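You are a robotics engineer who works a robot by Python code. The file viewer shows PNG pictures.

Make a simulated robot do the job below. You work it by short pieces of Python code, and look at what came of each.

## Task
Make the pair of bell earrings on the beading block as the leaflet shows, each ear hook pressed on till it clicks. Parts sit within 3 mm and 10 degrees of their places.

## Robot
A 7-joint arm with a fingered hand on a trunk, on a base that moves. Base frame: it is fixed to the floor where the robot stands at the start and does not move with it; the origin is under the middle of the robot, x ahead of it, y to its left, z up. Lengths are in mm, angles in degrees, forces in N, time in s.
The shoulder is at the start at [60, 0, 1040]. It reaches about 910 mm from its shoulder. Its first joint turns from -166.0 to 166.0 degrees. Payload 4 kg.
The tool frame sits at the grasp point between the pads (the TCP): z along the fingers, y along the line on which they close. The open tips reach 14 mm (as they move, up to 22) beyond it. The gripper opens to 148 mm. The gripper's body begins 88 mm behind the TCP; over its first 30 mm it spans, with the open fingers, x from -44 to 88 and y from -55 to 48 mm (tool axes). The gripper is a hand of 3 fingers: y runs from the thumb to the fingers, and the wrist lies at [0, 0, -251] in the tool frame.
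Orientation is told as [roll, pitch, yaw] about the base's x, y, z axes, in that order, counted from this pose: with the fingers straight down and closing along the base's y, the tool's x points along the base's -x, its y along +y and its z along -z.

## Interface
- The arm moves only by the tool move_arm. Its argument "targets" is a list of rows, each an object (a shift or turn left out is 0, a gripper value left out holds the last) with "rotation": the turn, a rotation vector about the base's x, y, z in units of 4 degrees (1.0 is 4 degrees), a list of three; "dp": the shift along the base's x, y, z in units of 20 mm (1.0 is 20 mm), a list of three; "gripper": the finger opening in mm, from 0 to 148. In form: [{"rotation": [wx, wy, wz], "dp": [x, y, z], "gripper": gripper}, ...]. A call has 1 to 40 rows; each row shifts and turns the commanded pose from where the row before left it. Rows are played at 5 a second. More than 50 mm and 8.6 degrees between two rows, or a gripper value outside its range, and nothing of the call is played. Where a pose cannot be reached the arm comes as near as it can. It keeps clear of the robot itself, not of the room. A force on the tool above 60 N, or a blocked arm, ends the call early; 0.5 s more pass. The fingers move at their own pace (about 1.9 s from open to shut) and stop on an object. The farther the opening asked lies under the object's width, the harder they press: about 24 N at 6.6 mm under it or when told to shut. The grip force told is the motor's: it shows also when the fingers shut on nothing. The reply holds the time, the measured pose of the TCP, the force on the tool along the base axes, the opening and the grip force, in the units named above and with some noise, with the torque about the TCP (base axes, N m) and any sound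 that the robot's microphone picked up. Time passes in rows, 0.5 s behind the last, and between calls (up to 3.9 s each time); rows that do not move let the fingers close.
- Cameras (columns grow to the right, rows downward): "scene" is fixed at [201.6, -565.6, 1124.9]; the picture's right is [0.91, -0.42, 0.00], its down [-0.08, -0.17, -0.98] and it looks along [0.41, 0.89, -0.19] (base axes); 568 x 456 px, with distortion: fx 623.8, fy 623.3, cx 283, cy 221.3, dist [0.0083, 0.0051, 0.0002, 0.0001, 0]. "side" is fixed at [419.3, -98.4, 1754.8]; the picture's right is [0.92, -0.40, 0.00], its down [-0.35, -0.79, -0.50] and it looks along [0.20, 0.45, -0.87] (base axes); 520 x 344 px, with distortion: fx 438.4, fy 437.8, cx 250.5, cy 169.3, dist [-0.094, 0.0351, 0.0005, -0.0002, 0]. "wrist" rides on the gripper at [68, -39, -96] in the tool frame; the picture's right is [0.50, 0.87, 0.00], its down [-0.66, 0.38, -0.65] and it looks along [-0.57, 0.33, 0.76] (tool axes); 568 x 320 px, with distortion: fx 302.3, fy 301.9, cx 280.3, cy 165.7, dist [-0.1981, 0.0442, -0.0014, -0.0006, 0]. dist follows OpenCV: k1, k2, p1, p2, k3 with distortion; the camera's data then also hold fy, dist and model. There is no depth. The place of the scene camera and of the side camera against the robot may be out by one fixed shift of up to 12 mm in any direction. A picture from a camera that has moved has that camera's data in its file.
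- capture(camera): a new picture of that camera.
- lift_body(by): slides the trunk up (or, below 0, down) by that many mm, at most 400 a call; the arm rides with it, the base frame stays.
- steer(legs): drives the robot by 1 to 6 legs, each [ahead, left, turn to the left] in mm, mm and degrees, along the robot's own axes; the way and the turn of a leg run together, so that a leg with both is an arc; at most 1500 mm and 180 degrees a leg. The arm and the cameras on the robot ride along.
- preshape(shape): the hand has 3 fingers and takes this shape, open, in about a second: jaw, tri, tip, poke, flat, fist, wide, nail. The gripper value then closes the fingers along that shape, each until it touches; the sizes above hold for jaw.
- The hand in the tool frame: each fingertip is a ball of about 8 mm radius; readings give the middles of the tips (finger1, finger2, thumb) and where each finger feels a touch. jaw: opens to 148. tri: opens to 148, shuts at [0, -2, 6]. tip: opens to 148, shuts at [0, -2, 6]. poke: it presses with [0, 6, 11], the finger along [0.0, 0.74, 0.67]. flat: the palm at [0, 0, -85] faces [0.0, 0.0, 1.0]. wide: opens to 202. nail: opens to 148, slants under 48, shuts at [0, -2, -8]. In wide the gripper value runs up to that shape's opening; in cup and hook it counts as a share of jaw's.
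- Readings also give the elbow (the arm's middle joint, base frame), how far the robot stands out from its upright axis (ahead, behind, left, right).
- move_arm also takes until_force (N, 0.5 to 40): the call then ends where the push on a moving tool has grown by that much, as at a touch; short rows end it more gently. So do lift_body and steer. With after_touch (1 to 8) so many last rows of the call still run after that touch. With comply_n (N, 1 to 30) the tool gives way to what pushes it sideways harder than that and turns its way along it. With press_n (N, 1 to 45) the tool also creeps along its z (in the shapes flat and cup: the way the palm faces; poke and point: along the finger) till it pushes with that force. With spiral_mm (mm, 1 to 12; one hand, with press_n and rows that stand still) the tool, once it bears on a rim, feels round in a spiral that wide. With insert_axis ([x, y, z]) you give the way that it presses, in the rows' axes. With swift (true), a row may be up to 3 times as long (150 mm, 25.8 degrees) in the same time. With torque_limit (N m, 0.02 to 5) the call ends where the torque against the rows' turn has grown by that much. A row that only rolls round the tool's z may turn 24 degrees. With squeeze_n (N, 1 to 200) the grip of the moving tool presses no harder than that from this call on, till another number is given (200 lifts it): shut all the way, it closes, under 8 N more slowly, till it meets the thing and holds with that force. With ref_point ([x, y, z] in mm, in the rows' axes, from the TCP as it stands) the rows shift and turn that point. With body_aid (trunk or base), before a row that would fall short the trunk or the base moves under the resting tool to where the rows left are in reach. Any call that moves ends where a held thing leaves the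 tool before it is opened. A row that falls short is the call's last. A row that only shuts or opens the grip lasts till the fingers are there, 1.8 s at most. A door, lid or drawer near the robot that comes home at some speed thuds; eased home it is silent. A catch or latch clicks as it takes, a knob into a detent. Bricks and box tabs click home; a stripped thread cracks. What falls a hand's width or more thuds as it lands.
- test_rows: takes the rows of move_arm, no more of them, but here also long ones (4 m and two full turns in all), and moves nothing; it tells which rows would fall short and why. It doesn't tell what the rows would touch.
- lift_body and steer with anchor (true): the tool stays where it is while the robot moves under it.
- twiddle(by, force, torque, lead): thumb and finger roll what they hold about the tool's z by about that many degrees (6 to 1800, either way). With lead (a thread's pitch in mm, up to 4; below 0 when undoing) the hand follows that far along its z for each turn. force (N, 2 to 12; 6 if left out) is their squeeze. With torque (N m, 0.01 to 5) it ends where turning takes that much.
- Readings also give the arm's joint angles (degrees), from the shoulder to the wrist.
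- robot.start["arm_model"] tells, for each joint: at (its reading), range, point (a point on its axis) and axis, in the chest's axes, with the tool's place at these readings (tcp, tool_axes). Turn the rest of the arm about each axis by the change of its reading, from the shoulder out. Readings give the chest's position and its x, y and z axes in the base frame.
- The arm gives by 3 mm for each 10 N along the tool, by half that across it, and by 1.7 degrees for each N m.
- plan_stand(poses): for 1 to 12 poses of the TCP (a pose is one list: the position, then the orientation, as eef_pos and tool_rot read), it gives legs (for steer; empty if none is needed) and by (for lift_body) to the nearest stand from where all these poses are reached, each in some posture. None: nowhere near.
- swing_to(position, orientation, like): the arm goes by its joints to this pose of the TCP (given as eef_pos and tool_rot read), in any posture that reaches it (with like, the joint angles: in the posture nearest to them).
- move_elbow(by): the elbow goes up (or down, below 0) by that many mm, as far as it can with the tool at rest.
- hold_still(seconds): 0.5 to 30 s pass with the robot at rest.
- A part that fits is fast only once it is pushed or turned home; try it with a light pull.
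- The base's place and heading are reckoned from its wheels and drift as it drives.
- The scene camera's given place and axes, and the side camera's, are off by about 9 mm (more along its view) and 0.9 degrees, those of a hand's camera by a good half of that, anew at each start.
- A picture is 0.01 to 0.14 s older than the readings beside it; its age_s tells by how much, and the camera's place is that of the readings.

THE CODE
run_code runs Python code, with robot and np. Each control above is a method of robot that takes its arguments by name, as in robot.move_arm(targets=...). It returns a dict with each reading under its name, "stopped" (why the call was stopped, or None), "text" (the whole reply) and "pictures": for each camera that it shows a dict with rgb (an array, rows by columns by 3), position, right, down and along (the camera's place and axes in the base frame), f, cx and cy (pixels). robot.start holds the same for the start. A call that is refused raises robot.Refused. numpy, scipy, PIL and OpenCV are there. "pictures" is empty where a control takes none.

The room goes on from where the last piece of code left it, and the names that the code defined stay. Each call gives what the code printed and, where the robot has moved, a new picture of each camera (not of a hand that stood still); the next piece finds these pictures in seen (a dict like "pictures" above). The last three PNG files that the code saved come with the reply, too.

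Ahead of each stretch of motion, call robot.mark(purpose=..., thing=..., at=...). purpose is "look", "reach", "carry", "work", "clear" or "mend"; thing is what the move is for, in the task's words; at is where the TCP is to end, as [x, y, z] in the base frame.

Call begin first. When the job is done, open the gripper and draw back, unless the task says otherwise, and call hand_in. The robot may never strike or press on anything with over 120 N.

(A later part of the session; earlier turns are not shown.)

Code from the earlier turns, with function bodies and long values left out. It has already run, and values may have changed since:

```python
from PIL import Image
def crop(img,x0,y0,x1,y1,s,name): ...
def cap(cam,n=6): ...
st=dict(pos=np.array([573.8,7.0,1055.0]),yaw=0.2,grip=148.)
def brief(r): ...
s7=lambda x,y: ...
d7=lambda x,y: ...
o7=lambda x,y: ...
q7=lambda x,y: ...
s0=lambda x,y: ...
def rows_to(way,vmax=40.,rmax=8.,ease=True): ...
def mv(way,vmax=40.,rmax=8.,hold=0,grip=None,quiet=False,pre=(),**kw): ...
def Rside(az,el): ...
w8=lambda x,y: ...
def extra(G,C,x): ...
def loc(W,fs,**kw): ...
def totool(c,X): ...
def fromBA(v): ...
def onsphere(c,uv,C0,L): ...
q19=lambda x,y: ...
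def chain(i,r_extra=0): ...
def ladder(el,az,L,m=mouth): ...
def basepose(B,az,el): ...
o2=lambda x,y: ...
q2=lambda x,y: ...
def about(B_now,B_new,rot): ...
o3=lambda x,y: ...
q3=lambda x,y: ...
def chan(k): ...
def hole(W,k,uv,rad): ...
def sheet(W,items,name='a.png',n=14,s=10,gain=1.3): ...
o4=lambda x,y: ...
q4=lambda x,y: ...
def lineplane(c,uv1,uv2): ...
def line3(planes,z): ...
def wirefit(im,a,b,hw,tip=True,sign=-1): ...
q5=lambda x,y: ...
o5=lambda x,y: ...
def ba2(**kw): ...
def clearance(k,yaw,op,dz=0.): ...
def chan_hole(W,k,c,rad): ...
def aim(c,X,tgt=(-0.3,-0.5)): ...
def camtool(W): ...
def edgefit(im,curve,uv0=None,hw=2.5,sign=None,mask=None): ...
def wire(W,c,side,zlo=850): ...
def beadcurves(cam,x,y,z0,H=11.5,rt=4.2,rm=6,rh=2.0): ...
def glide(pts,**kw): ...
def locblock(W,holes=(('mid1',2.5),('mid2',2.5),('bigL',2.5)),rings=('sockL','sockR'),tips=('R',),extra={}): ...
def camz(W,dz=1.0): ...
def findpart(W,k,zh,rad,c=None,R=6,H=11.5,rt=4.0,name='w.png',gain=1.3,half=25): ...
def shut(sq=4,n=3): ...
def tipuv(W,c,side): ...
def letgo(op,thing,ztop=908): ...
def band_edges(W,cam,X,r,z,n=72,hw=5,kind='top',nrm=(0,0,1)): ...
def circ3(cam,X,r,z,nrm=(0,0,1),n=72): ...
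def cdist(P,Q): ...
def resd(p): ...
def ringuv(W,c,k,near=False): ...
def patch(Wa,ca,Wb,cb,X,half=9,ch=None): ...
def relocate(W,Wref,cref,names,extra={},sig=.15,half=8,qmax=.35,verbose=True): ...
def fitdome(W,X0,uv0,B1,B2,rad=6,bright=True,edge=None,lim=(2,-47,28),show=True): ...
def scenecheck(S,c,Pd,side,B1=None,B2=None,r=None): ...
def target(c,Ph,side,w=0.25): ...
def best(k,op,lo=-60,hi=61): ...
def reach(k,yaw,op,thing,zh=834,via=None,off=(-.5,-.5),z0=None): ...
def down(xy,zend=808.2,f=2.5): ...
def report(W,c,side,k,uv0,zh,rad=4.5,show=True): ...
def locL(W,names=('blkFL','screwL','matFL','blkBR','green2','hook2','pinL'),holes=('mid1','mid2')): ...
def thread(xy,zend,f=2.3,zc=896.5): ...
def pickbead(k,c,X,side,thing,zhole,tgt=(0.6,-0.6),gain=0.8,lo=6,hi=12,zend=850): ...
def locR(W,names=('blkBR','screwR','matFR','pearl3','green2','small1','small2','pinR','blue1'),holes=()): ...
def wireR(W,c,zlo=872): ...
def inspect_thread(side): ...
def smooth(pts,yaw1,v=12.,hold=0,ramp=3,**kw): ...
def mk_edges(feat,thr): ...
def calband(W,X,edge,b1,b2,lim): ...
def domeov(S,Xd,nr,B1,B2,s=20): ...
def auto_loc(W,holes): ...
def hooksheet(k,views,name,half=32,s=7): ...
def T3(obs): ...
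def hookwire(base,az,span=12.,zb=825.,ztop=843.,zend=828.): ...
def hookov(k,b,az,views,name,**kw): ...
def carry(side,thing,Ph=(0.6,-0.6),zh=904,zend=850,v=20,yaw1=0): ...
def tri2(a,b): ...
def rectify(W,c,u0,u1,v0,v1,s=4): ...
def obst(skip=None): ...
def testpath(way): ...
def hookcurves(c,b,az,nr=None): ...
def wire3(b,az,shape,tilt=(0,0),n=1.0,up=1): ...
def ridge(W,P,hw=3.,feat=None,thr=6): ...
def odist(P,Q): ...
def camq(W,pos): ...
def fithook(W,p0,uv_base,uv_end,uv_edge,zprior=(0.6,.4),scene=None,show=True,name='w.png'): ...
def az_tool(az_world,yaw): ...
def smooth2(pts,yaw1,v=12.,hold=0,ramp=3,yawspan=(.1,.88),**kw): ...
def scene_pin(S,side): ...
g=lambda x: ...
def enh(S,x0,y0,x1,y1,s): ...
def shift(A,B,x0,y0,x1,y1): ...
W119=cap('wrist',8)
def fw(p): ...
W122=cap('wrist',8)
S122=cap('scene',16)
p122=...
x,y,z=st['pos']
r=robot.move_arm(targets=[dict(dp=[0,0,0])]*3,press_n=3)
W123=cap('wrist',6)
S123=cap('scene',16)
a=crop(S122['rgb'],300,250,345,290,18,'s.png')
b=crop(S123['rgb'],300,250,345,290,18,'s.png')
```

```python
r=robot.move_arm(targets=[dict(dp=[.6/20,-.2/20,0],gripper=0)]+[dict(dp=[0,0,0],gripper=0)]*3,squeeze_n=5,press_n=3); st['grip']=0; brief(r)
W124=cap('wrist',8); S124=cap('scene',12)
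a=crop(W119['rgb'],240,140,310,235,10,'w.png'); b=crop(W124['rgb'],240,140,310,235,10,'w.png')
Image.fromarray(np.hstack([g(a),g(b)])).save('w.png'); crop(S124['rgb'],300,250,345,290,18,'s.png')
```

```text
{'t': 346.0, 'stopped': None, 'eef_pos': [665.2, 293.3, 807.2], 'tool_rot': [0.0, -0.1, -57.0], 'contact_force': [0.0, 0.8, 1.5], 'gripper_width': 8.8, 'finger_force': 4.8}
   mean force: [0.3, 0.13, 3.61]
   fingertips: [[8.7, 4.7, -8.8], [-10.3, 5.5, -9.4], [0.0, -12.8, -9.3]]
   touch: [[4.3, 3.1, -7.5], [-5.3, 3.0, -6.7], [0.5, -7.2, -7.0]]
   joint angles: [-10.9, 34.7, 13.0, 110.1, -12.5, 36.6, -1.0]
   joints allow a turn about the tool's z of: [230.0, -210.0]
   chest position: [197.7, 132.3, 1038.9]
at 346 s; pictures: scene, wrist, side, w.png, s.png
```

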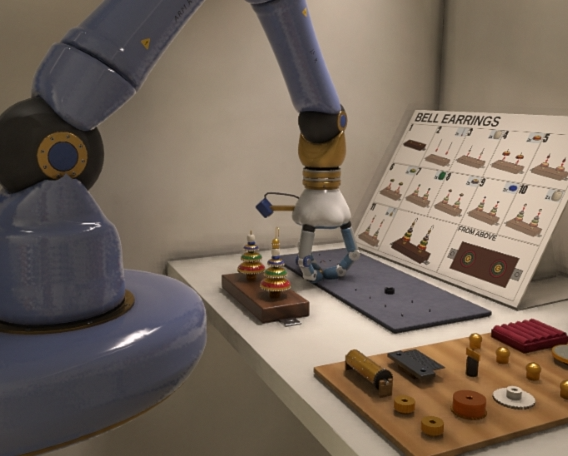

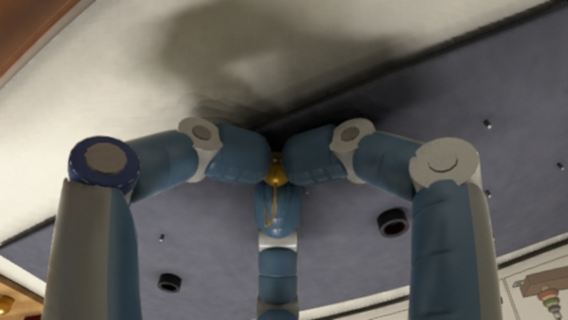

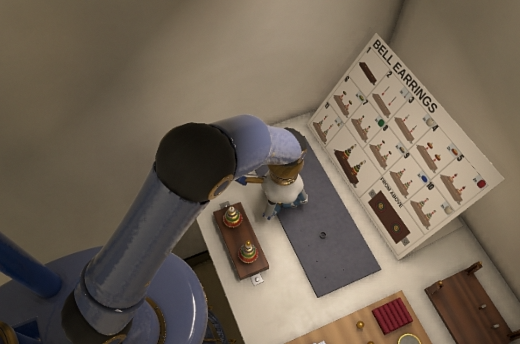

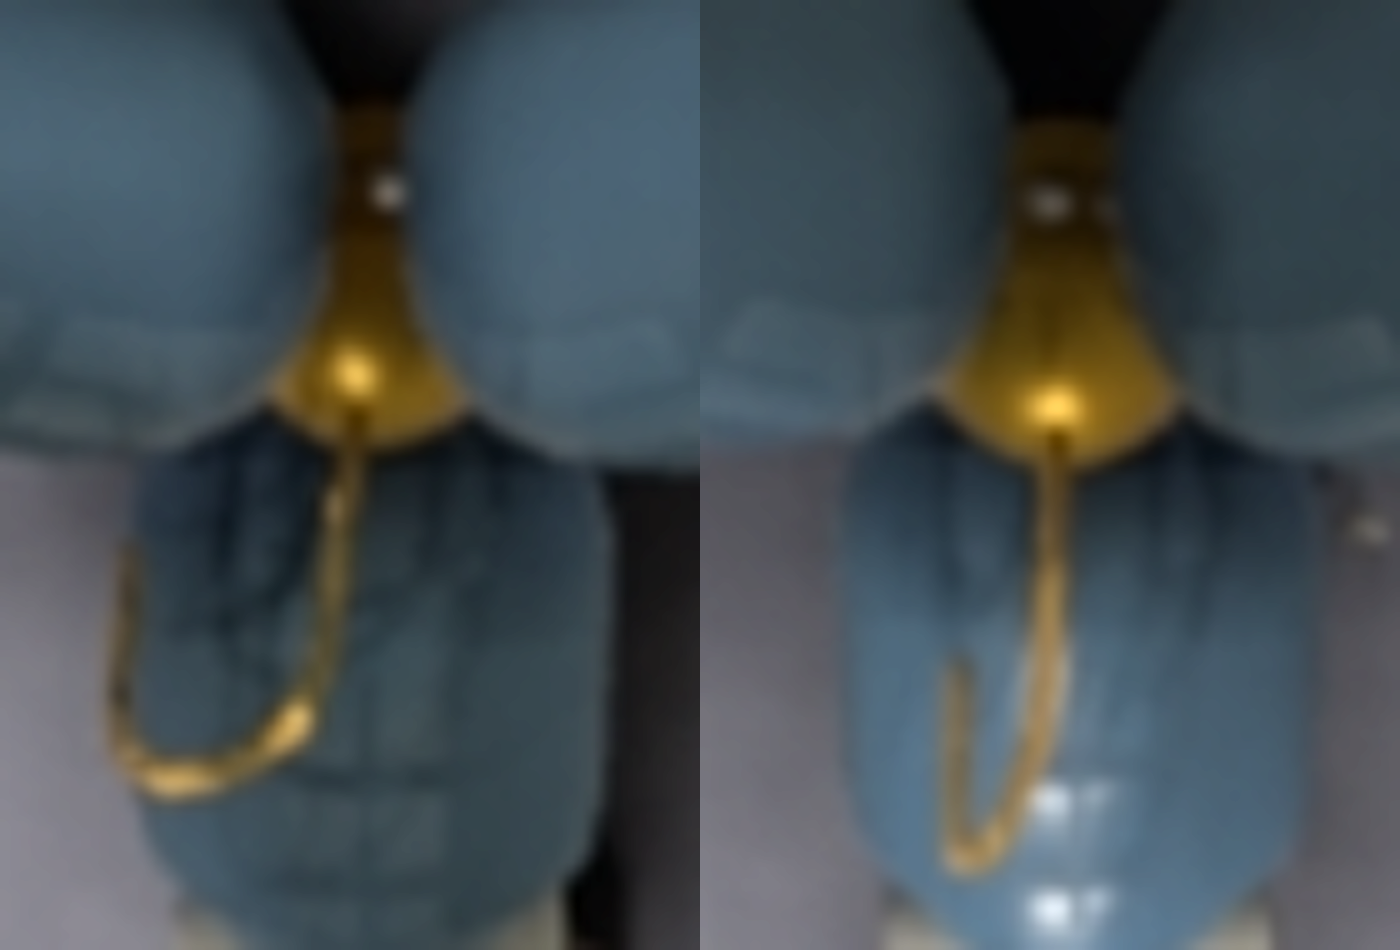

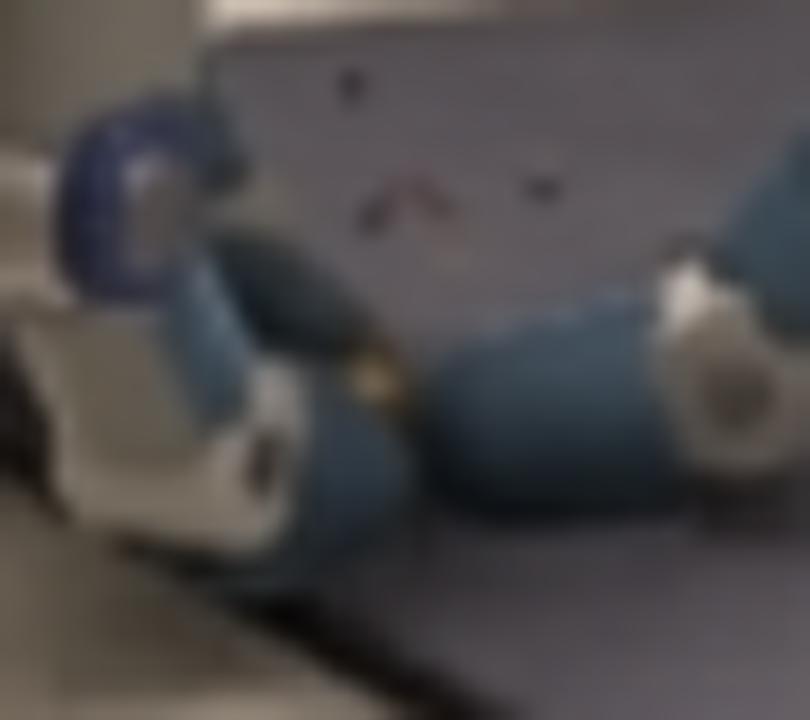

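```python
p124=fithook(W124,[0,0,0,175,0,0],np.array([275.1,182.7]),np.array([265.5,205.0]),151.0,zprior=(-0.3,.4),show=False)
st['pos']=np.array([665.2,292.9,806.5]); x,y,z=st['pos']
robot.mark(purpose='carry',thing='ear hook onto the left pin',at=[545.6,291,891])
r=glide([(x,y,z+3),(x,y,z+9),(x,y,z+17)])
W125=cap('wrist',8)
a=crop(W124['rgb'],240,140,310,235,10,'w.png'); b=crop(W125['rgb'],240,140,310,235,10,'w.png')
Image.fromarray(np.hstack([g(a),g(b)])).save('w.png')
```

```text
base [ 0.31 -0.19 -0.21] az 174.6 tilt [-1.5  0.4] sd [0.34 0.22 0.4  0.51] [1.3 0.5] res [ 0.2  0.2 -0.3 -0.7  0.   0.2]
cmd [665.2 292.9 823.5]
{'t': 347.1, 'stopped': None, 'eef_pos': [665.4, 293.0, 824.7], 'tool_rot': [0.0, -0.1, -57.1], 'contact_force': [0.1, -1.0, -0.4], 'gripper_width': 7.8, 'finger_force': 4.6}
   fingertips: [[7.9, 5.8, -9.3], [-8.4, 6.5, -7.3], [0.6, -11.1, -9.6]]
   touch: [[4.8, 2.5, -9.1], [-4.3, 1.8, -7.8], [0.1, -4.9, -9.2]]
   joint angles: [-10.3, 32.6, 13.7, 109.8, -11.8, 39.0, -1.7]
   joints allow a turn about the tool's z of: [230.0, -210.0]
   chest position: [197.7, 132.3, 1038.9]
at 347 s; pictures: scene, wrist, side, w.png
```

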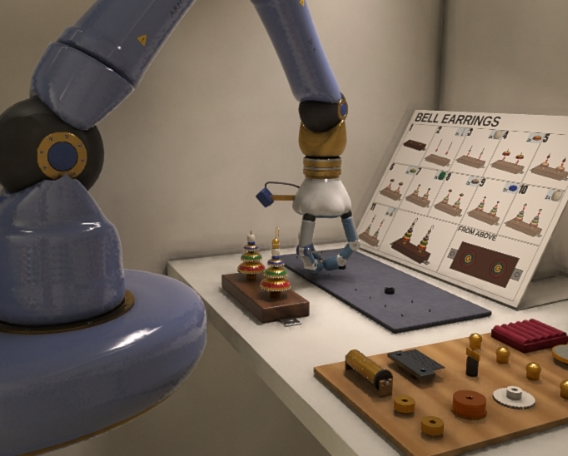

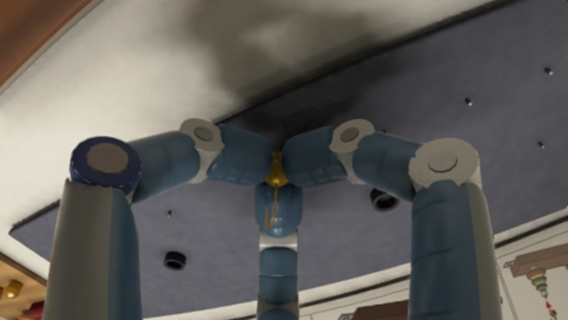

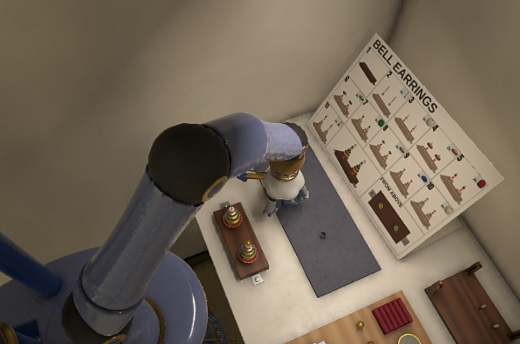

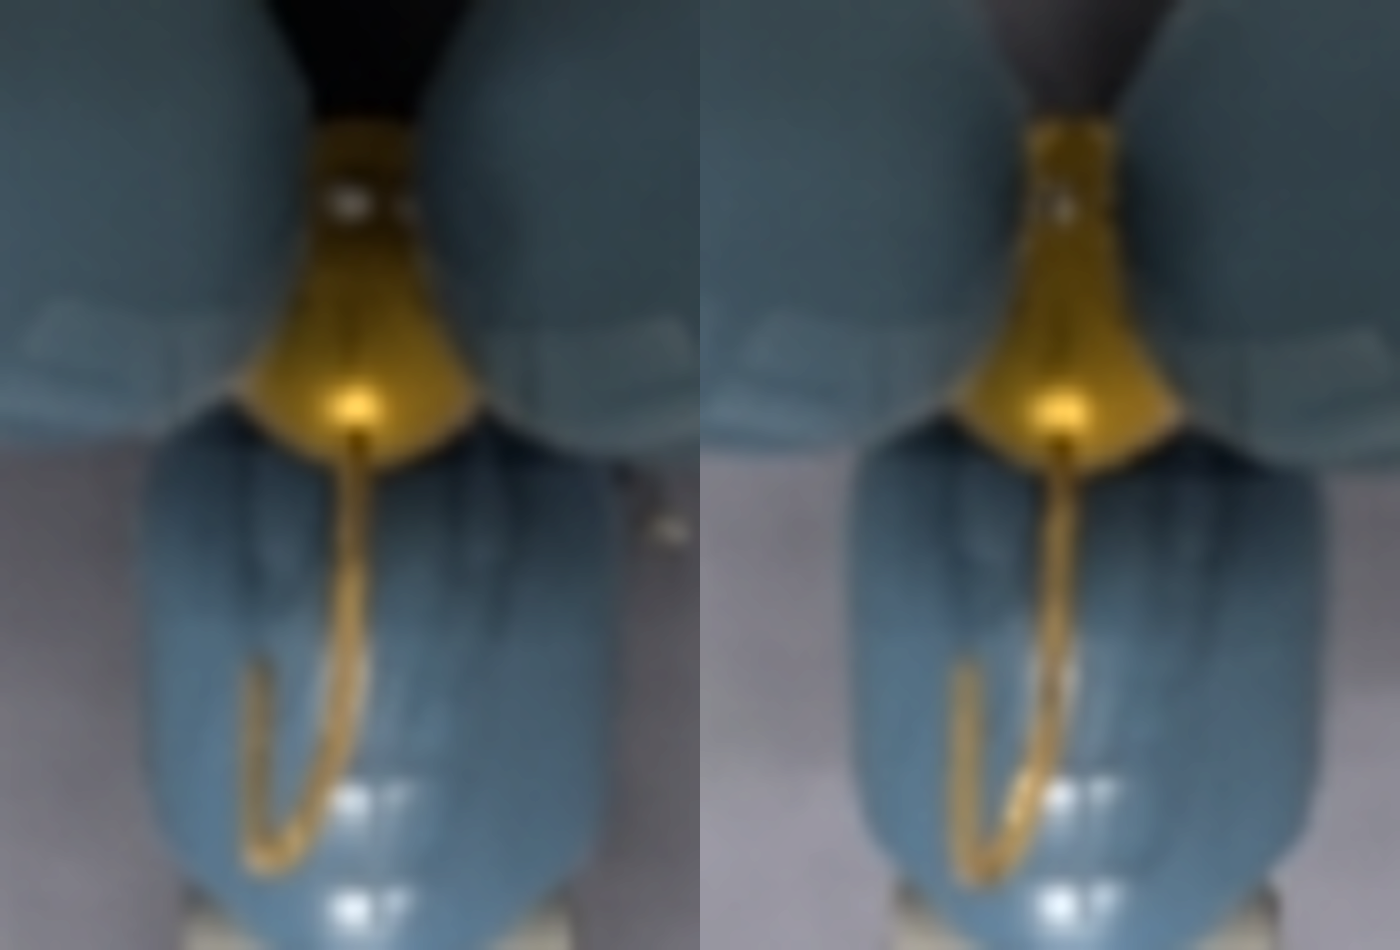

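```python
x,y,z=st['pos']; tx,ty=545.6,291.1
pts=[(x-1,y,840),(x-14,y-.2,872),(618,292,912),(575,291.5,922),(tx+2,ty,918),(tx,ty,910),(tx,ty,902.3)]
Q,Y=smooth(pts,-96,v=11,dry=True); print(Q.round(1)[-8:])
r=smooth2(pts,-96,v=11,hold=1,yawspan=(.08,.85))
W126=cap('wrist',10); S126=cap('scene',20)
a=crop(W126['rgb'],240,125,310,230,9,'w.png'); b=crop(S126['rgb'],235,200,270,245,21,'w.png')
Image.fromarray(np.hstack([g(a),b])).save('w.png')
```

```text
[[593.8 291.7 916.9]
 [583.2 291.6 919. ]
 [572.4 291.4 920. ]
 [561.6 291.3 919.5]
 [551.3 291.2 916.5]
 [546.4 291.1 910.3]
 [545.7 291.1 905. ]
 [545.6 291.1 902.3]]
cmd [545.6 291.1 902.3] 20 rows 3.3
{'t': 351.4, 'stopped': None, 'eef_pos': [545.7, 291.3, 901.2], 'tool_rot': [-0.3, 0.1, -96.3], 'contact_force': [-0.1, -0.4, -0.2], 'gripper_width': 7.3, 'finger_force': 4.3}
   fingertips: [[8.5, 5.1, -8.9], [-8.8, 5.0, -9.1], [0.6, -11.1, -9.6]]
   touch: [[4.4, 2.6, -9.3], [-4.5, 2.4, -8.0], [0.6, -4.7, -9.3]]
   joint angles: [-18.1, 8.6, 11.0, 129.3, -2.0, 42.5, 36.9]
   joints allow a turn about the tool's z of: [140.0, -270.0]
   chest position: [197.7, 132.3, 1038.9]
at 351 s; pictures: scene, wrist, side, w.png
```

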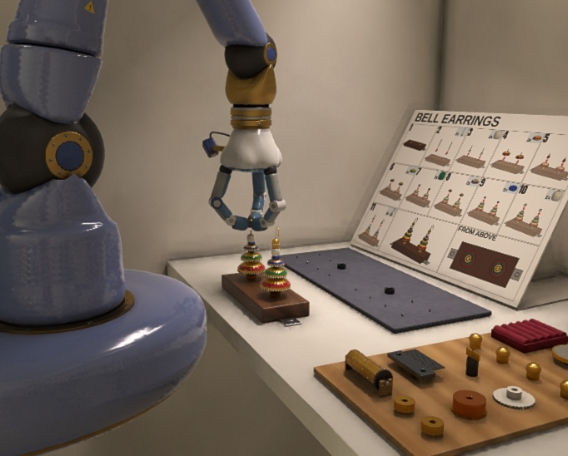

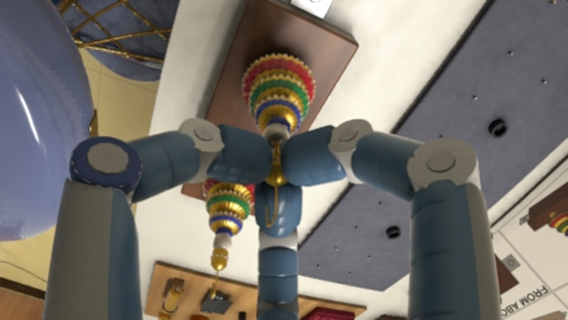

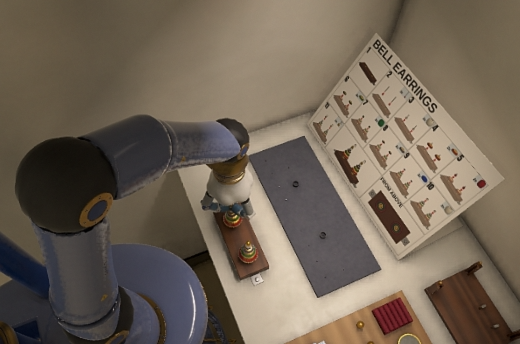

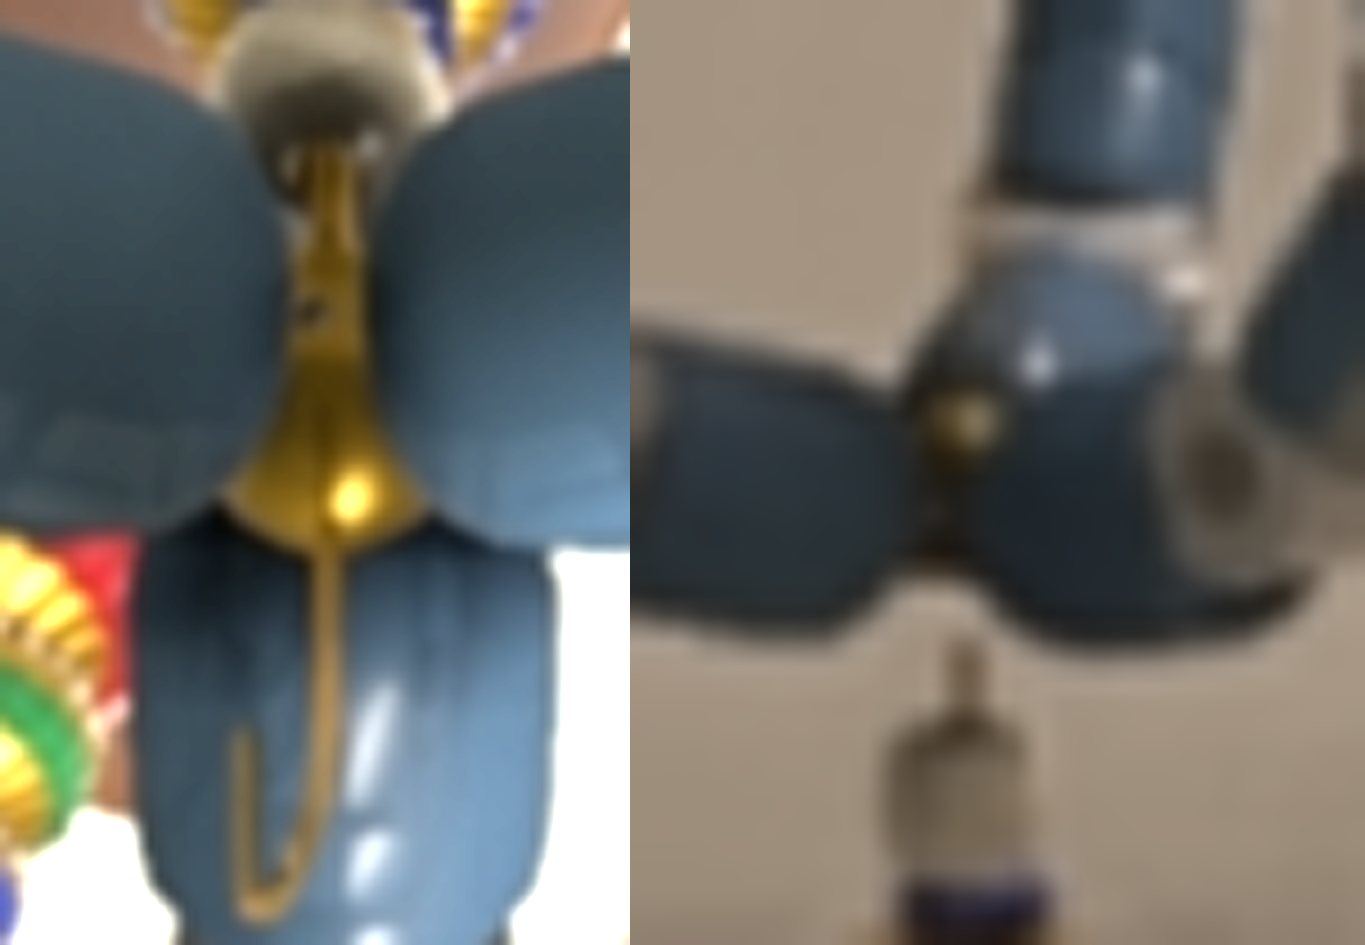

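```python
p126=fithook(W126,p124,np.array([275.9,183.3]),np.array([266.3,205.6]),151.8,zprior=(-0.3,.4),show=False)
print('world az',180-p126[3]-96.3)
st['pos'][2]=901.2; x,y=st['pos'][:2]+[.15,-.05]
robot.mark(purpose='work',thing='press the ear hook onto the left pin till it clicks',at=[x,y,891.5])
if abs(180-p126[3]-96.3+90.4)<4:
    r=glide([(x,y,z) for z in (899.2,897.4,895.8,894.3,892.8,891.3,890.0,888.8)],until_force=2.5)
    W127=cap('wrist',10); S127=cap('scene',16)
    a=crop(W127['rgb'],240,125,310,230,9,'w.png'); b=crop(S127['rgb'],235,205,270,250,21,'w.png')
    Image.fromarray(np.hstack([g(a),b])).save('w.png')
```

```text
base [-0.18  0.11 -0.19] az 173.7 tilt [0.9 0.5] sd [0.34 0.23 0.41 0.52] [1.1 0.5] res [ 1.1  0.3 -0.4 -1.4  0.1  0.3]
world az -89.98059846792084
STOPPED stopped in row 8: the force on the tool changed by as much as was asked; the commanded pose now lies on the row's line, as far along as the tool got
cmd [545.75 291.05 891.8 ]
{'t': 353.8, 'stopped': "stopped in row 8: the force on the tool changed by as much as was asked; the commanded pose now lies on the row's line, as far along as the tool got", 'eef_pos': [545.6, 291.7, 891.6], 'tool_rot': [0.2, 0.0, -96.2], 'contact_force': [0.1, 0.1, 0.2], 'gripper_width': 7.0, 'finger_force': 5.1}
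   fingertips: [[8.5, 5.1, -8.9], [-8.8, 5.0, -9.1], [0.6, -11.1, -9.6]]
   touch: [[4.2, 2.5, -7.4], [-4.2, 1.7, -7.9], [-0.5, -5.2, -9.6]]
   joint angles: [-18.5, 9.7, 10.9, 130.2, -3.1, 40.2, 38.1]
   joints allow a turn about the tool's z of: [140.0, -270.0]
   chest position: [197.7, 132.3, 1038.9]
   heard: snap
   stopped in row 8: the force on the tool changed by as much as was asked; the commanded pose now lies on the row's line, as far along as the tool got
at 354 s; pictures: scene, wrist, side, w.png
```

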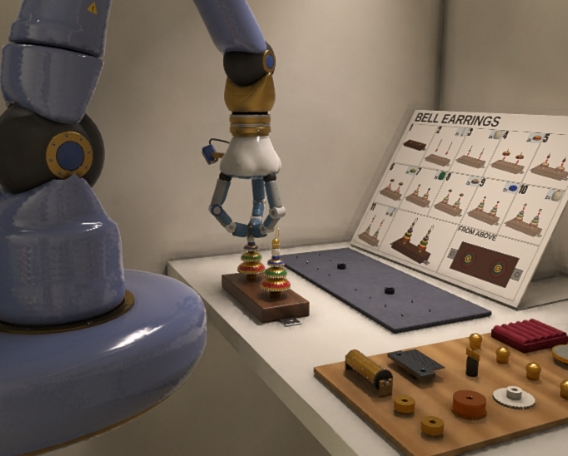

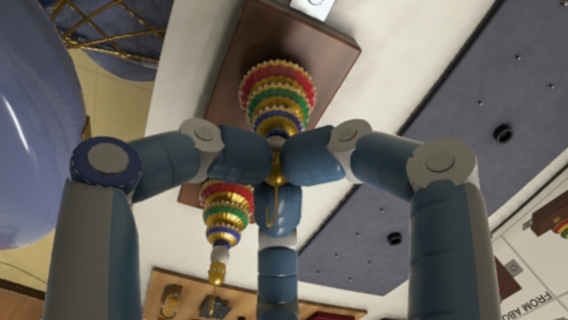

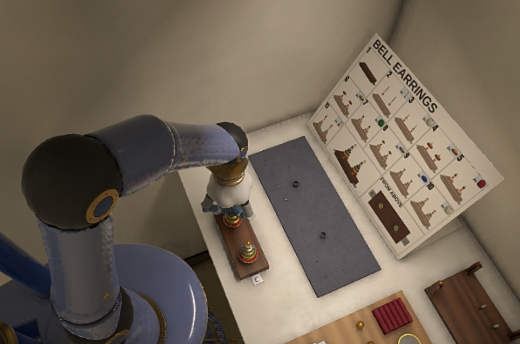

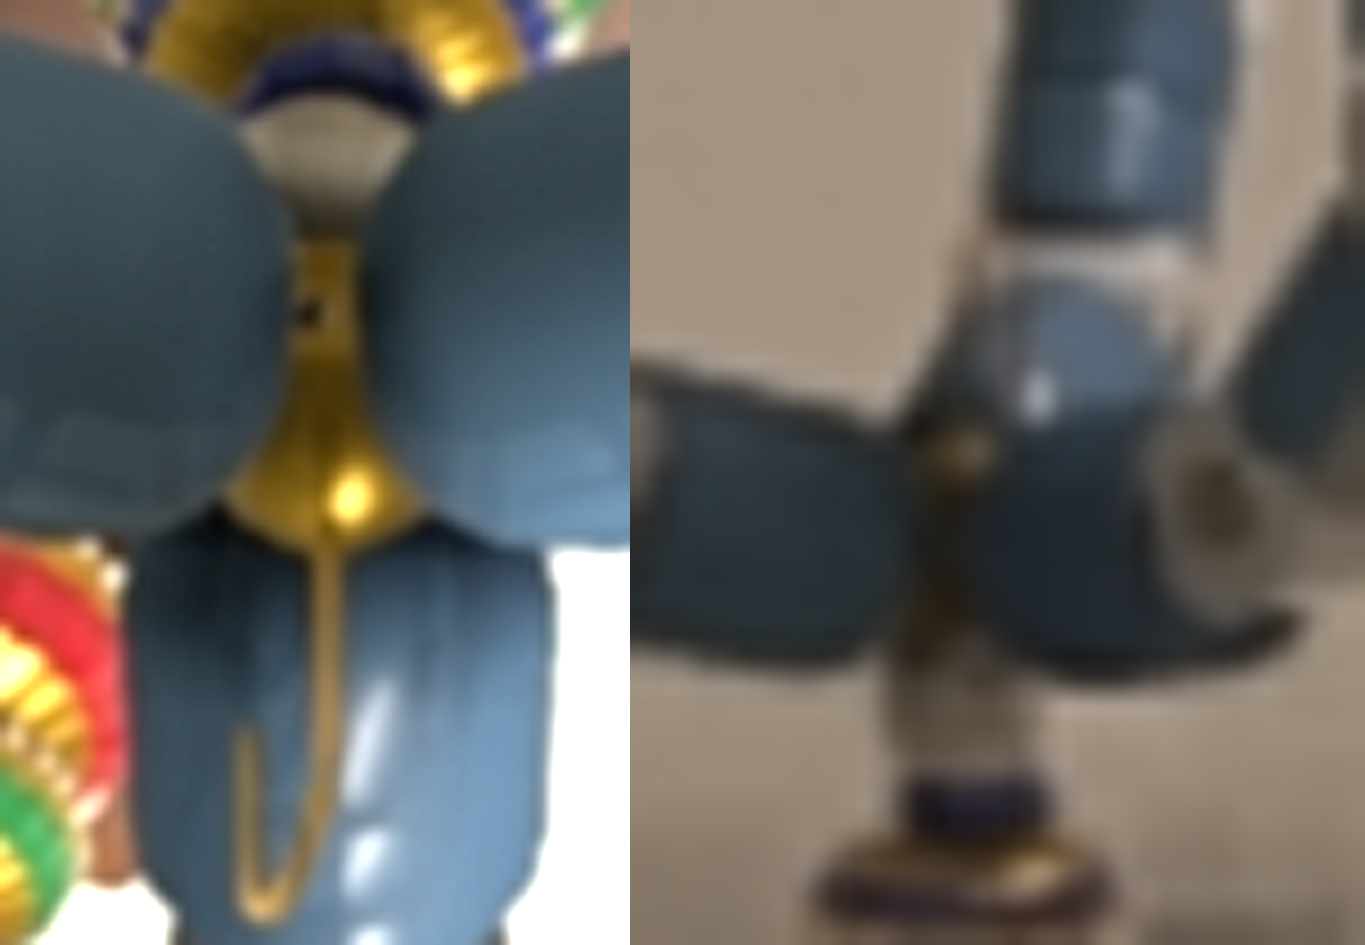

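```python
x,y,z=st['pos']; robot.mark(purpose='work',thing='light pull on the left ear hook',at=[x,y,z+2.6])
r=glide([(x,y,z+1.3),(x,y,z+2.6),(x,y,z+2.6),(x,y,z+2.6)],until_force=3)
W128=cap('wrist',10); S128=cap('scene',20)
a=crop(S127['rgb'],228,205,288,295,10,'w.png'); b=crop(S128['rgb'],228,205,288,295,10,'w.png')
Image.fromarray(np.hstack([a,b])).save('s.png')
p128=fithook(W128,p126,np.array([275.9,183.3]),np.array([266.5,205.6]),151.5,zprior=(-0.3,.4),show=True)
print('world az',180-p128[3]+r['tool_rot'][2])
```

```text
cmd [545.75 291.05 894.4 ]
{'t': 354.9, 'stopped': None, 'eef_pos': [545.7, 291.3, 894.0], 'tool_rot': [0.2, 0.0, -96.2], 'contact_force': [0.3, 0.7, 0.2], 'gripper_width': 7.0, 'finger_force': 5.2}
   mean force: [0.09, 0.1, -0.21]
   fingertips: [[8.5, 5.1, -8.9], [-8.8, 5.0, -9.1], [0.6, -11.1, -9.6]]
   touch: [[3.9, 2.1, -8.2], [-3.6, 1.2, -7.7], [-0.1, -4.8, -8.7]]
   joint angles: [-18.5, 9.5, 11.0, 130.1, -3.0, 40.6, 38.0]
   joints allow a turn about the tool's z of: [140.0, -270.0]
   chest position: [197.7, 132.3, 1038.9]
base [-0.12 -0.04 -0.15] az 172.9 tilt [1.1 0.9] sd [0.35 0.24 0.43 0.52] [1.1 0.5] res [ 1.3  0.2 -0.5 -1.9  0.1  0.4]
world az -89.11925680847675
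at 355 s; pictures: scene, wrist, side, s.png, w.png
```

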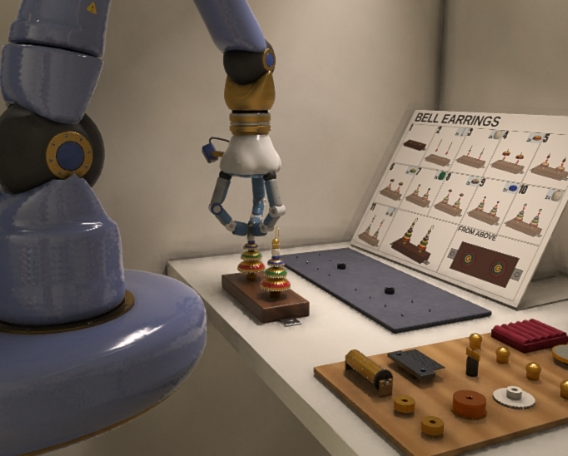

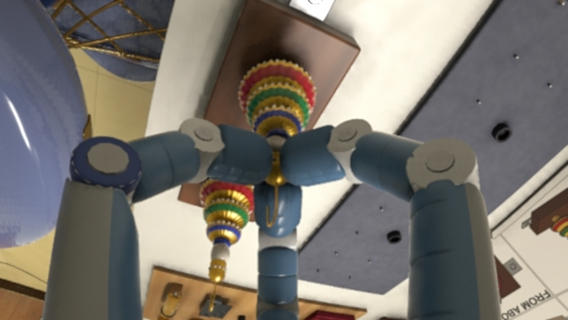

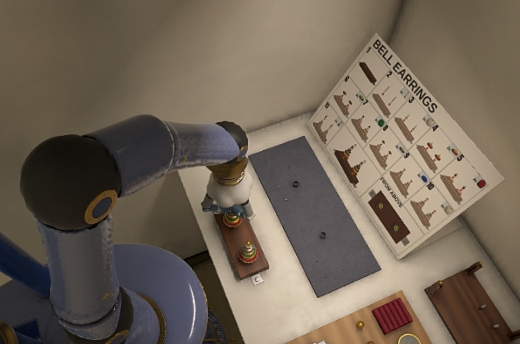

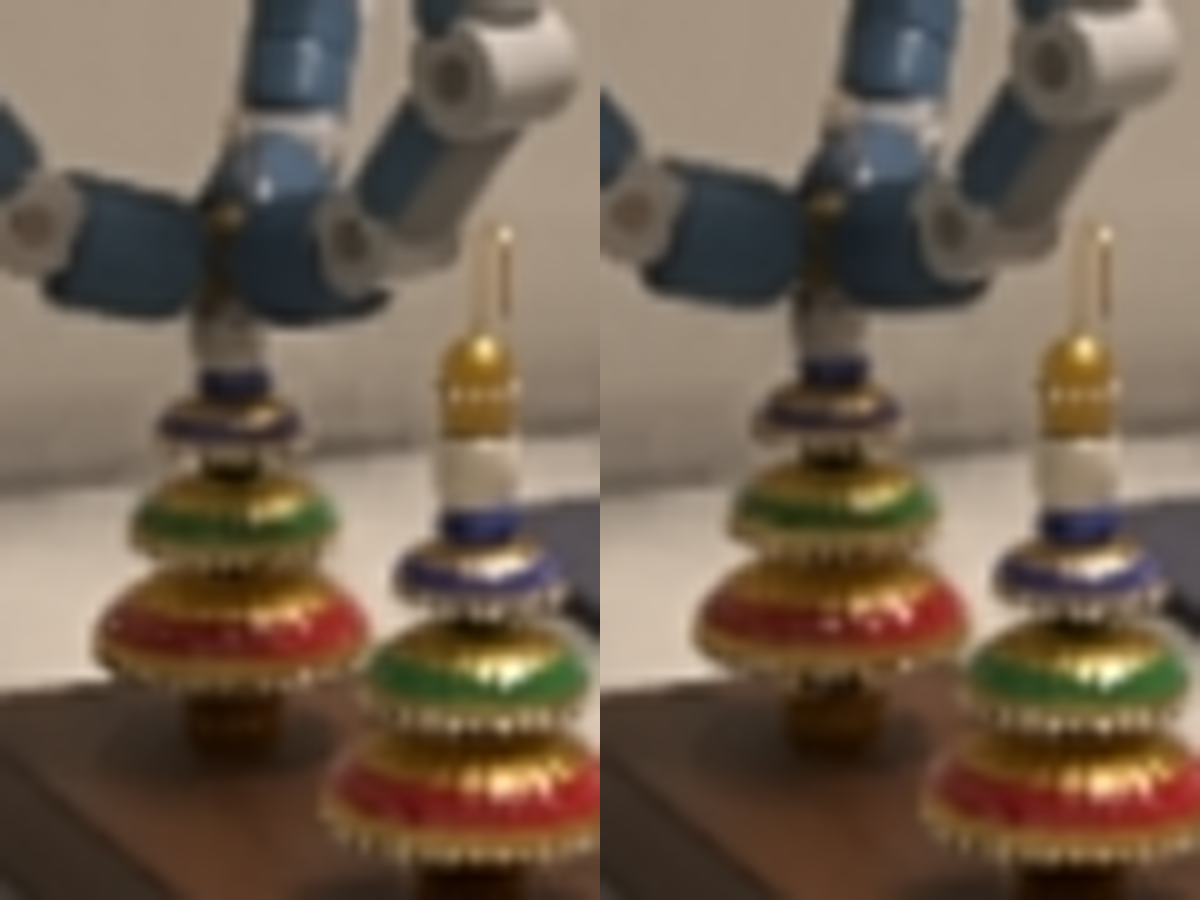

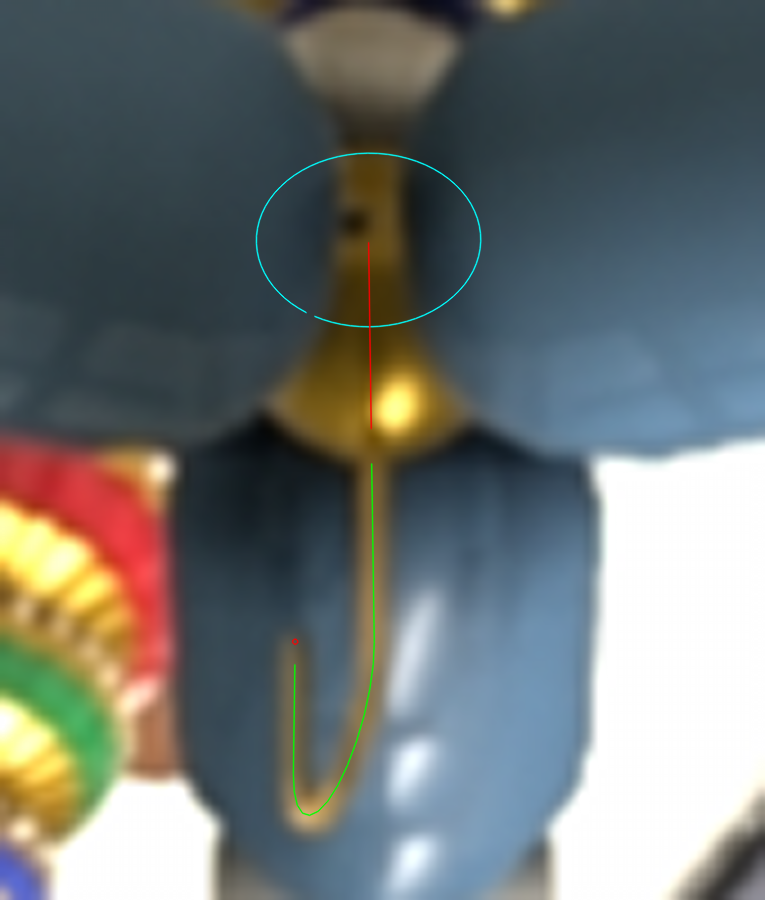

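```python
x,y,z=st['pos']; robot.mark(purpose='carry',thing='left earring back into its socket',at=[x,y,z-2.7])
r=glide([(x,y,z-1.4),(x,y,z-2.7),(x,y,z-2.7)],until_force=2.5)
S129=cap('scene',20)
a=crop(S126['rgb'],228,205,288,295,10,'s.png'); b=crop(S129['rgb'],228,205,288,295,10,'s.png')
Image.fromarray(np.hstack([a,b])).save('s.png')
```

```text
cmd [545.75 291.05 891.7 ]
{'t': 355.8, 'stopped': None, 'eef_pos': [546.6, 292.4, 891.9], 'tool_rot': [0.2, 0.0, -96.2], 'contact_force': [1.0, 0.0, 0.0], 'gripper_width': 7.0, 'finger_force': 5.2}
   fingertips: [[8.5, 5.1, -8.9], [-8.8, 5.0, -9.1], [0.6, -11.1, -9.6]]
   touch: [[4.1, 1.8, -7.5], [-3.9, 0.5, -7.7], [-0.1, -4.6, -9.0]]
   joint angles: [-18.6, 9.7, 10.9, 130.2, -3.1, 40.2, 38.1]
   joints allow a turn about the tool's z of: [140.0, -270.0]
   chest position: [197.7, 132.3, 1038.9]
at 356 s; pictures: scene, wrist, side, s.png
```

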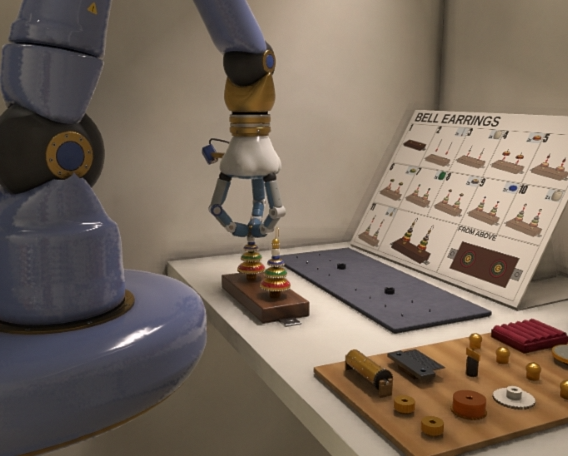

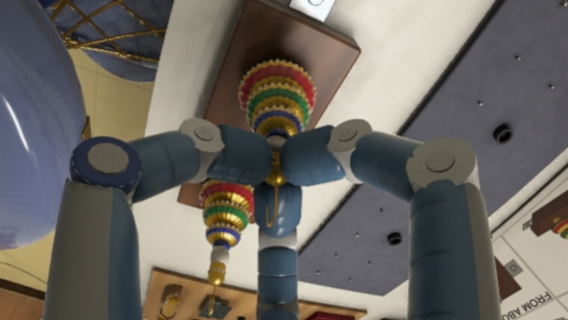

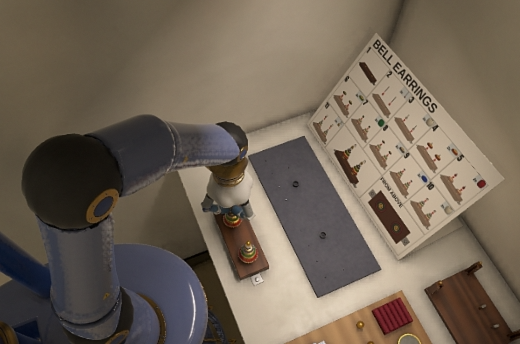

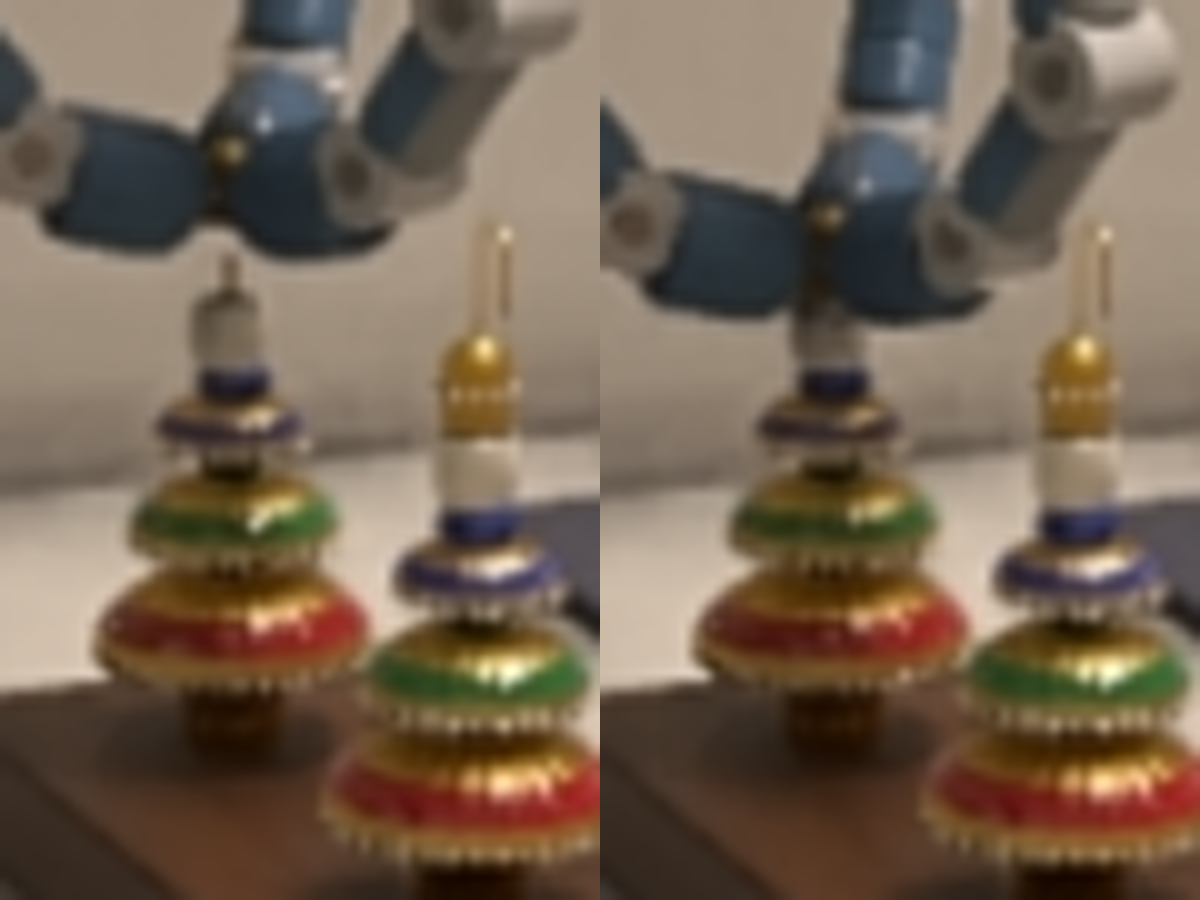

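```python
x,y,z=st['pos']
letgo(30,'left ear hook',ztop=1020)
zs=[z+4,z+12,z+24,z+40,z+60,z+82,z+102,z+118,z+128]
P=np.vstack([st['pos'],[(x,y,q) for q in zs]]); rows=[dict(dp=[float(a) for a in d/20]) for d in np.diff(P,axis=0)]
for row,o in zip(rows[4:],(36,44,52,60,66)): row['gripper']=float(o)
t=robot.test_rows(targets=rows); print(t['text'])
r=robot.move_arm(targets=rows); st['pos']=P[-1].copy(); brief(r)
S130=cap('scene',24); W130=cap('wrist',10)
crop(S130['rgb'],215,205,320,325,9,'s.png'); Image.fromarray(W130['rgb']).resize((1704,960),Image.BICUBIC).save('w.png')
```

```text
open 30.1 [0.3, 1.0, 0.0] []
every row is in reach
fingertips at the last pose, as now bent (base frame): [[560.0, 310.0, 1027.0], [555.0, 270.0, 1027.0], [524.0, 294.0, 1027.0]]
{'t': 359.5, 'stopped': None, 'eef_pos': [546.7, 292.3, 1019.6], 'tool_rot': [0.2, 0.0, -96.3], 'contact_force': [-0.4, -0.7, 0.4], 'gripper_width': 60.0, 'finger_force': 0.0}
   fingertips: [[36.0, 21.3, 1.8], [-36.2, 20.6, 2.4], [0.2, -42.0, 3.4]]
   joint angles: [-17.5, -2.6, 11.0, 118.2, 0.4, 64.2, 34.7]
   joints allow a turn about the tool's z of: [130.0, -200.0]
   chest position: [197.8, 132.3, 1038.9]
at 359 s; pictures: scene, wrist, side, s.png, w.png
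```

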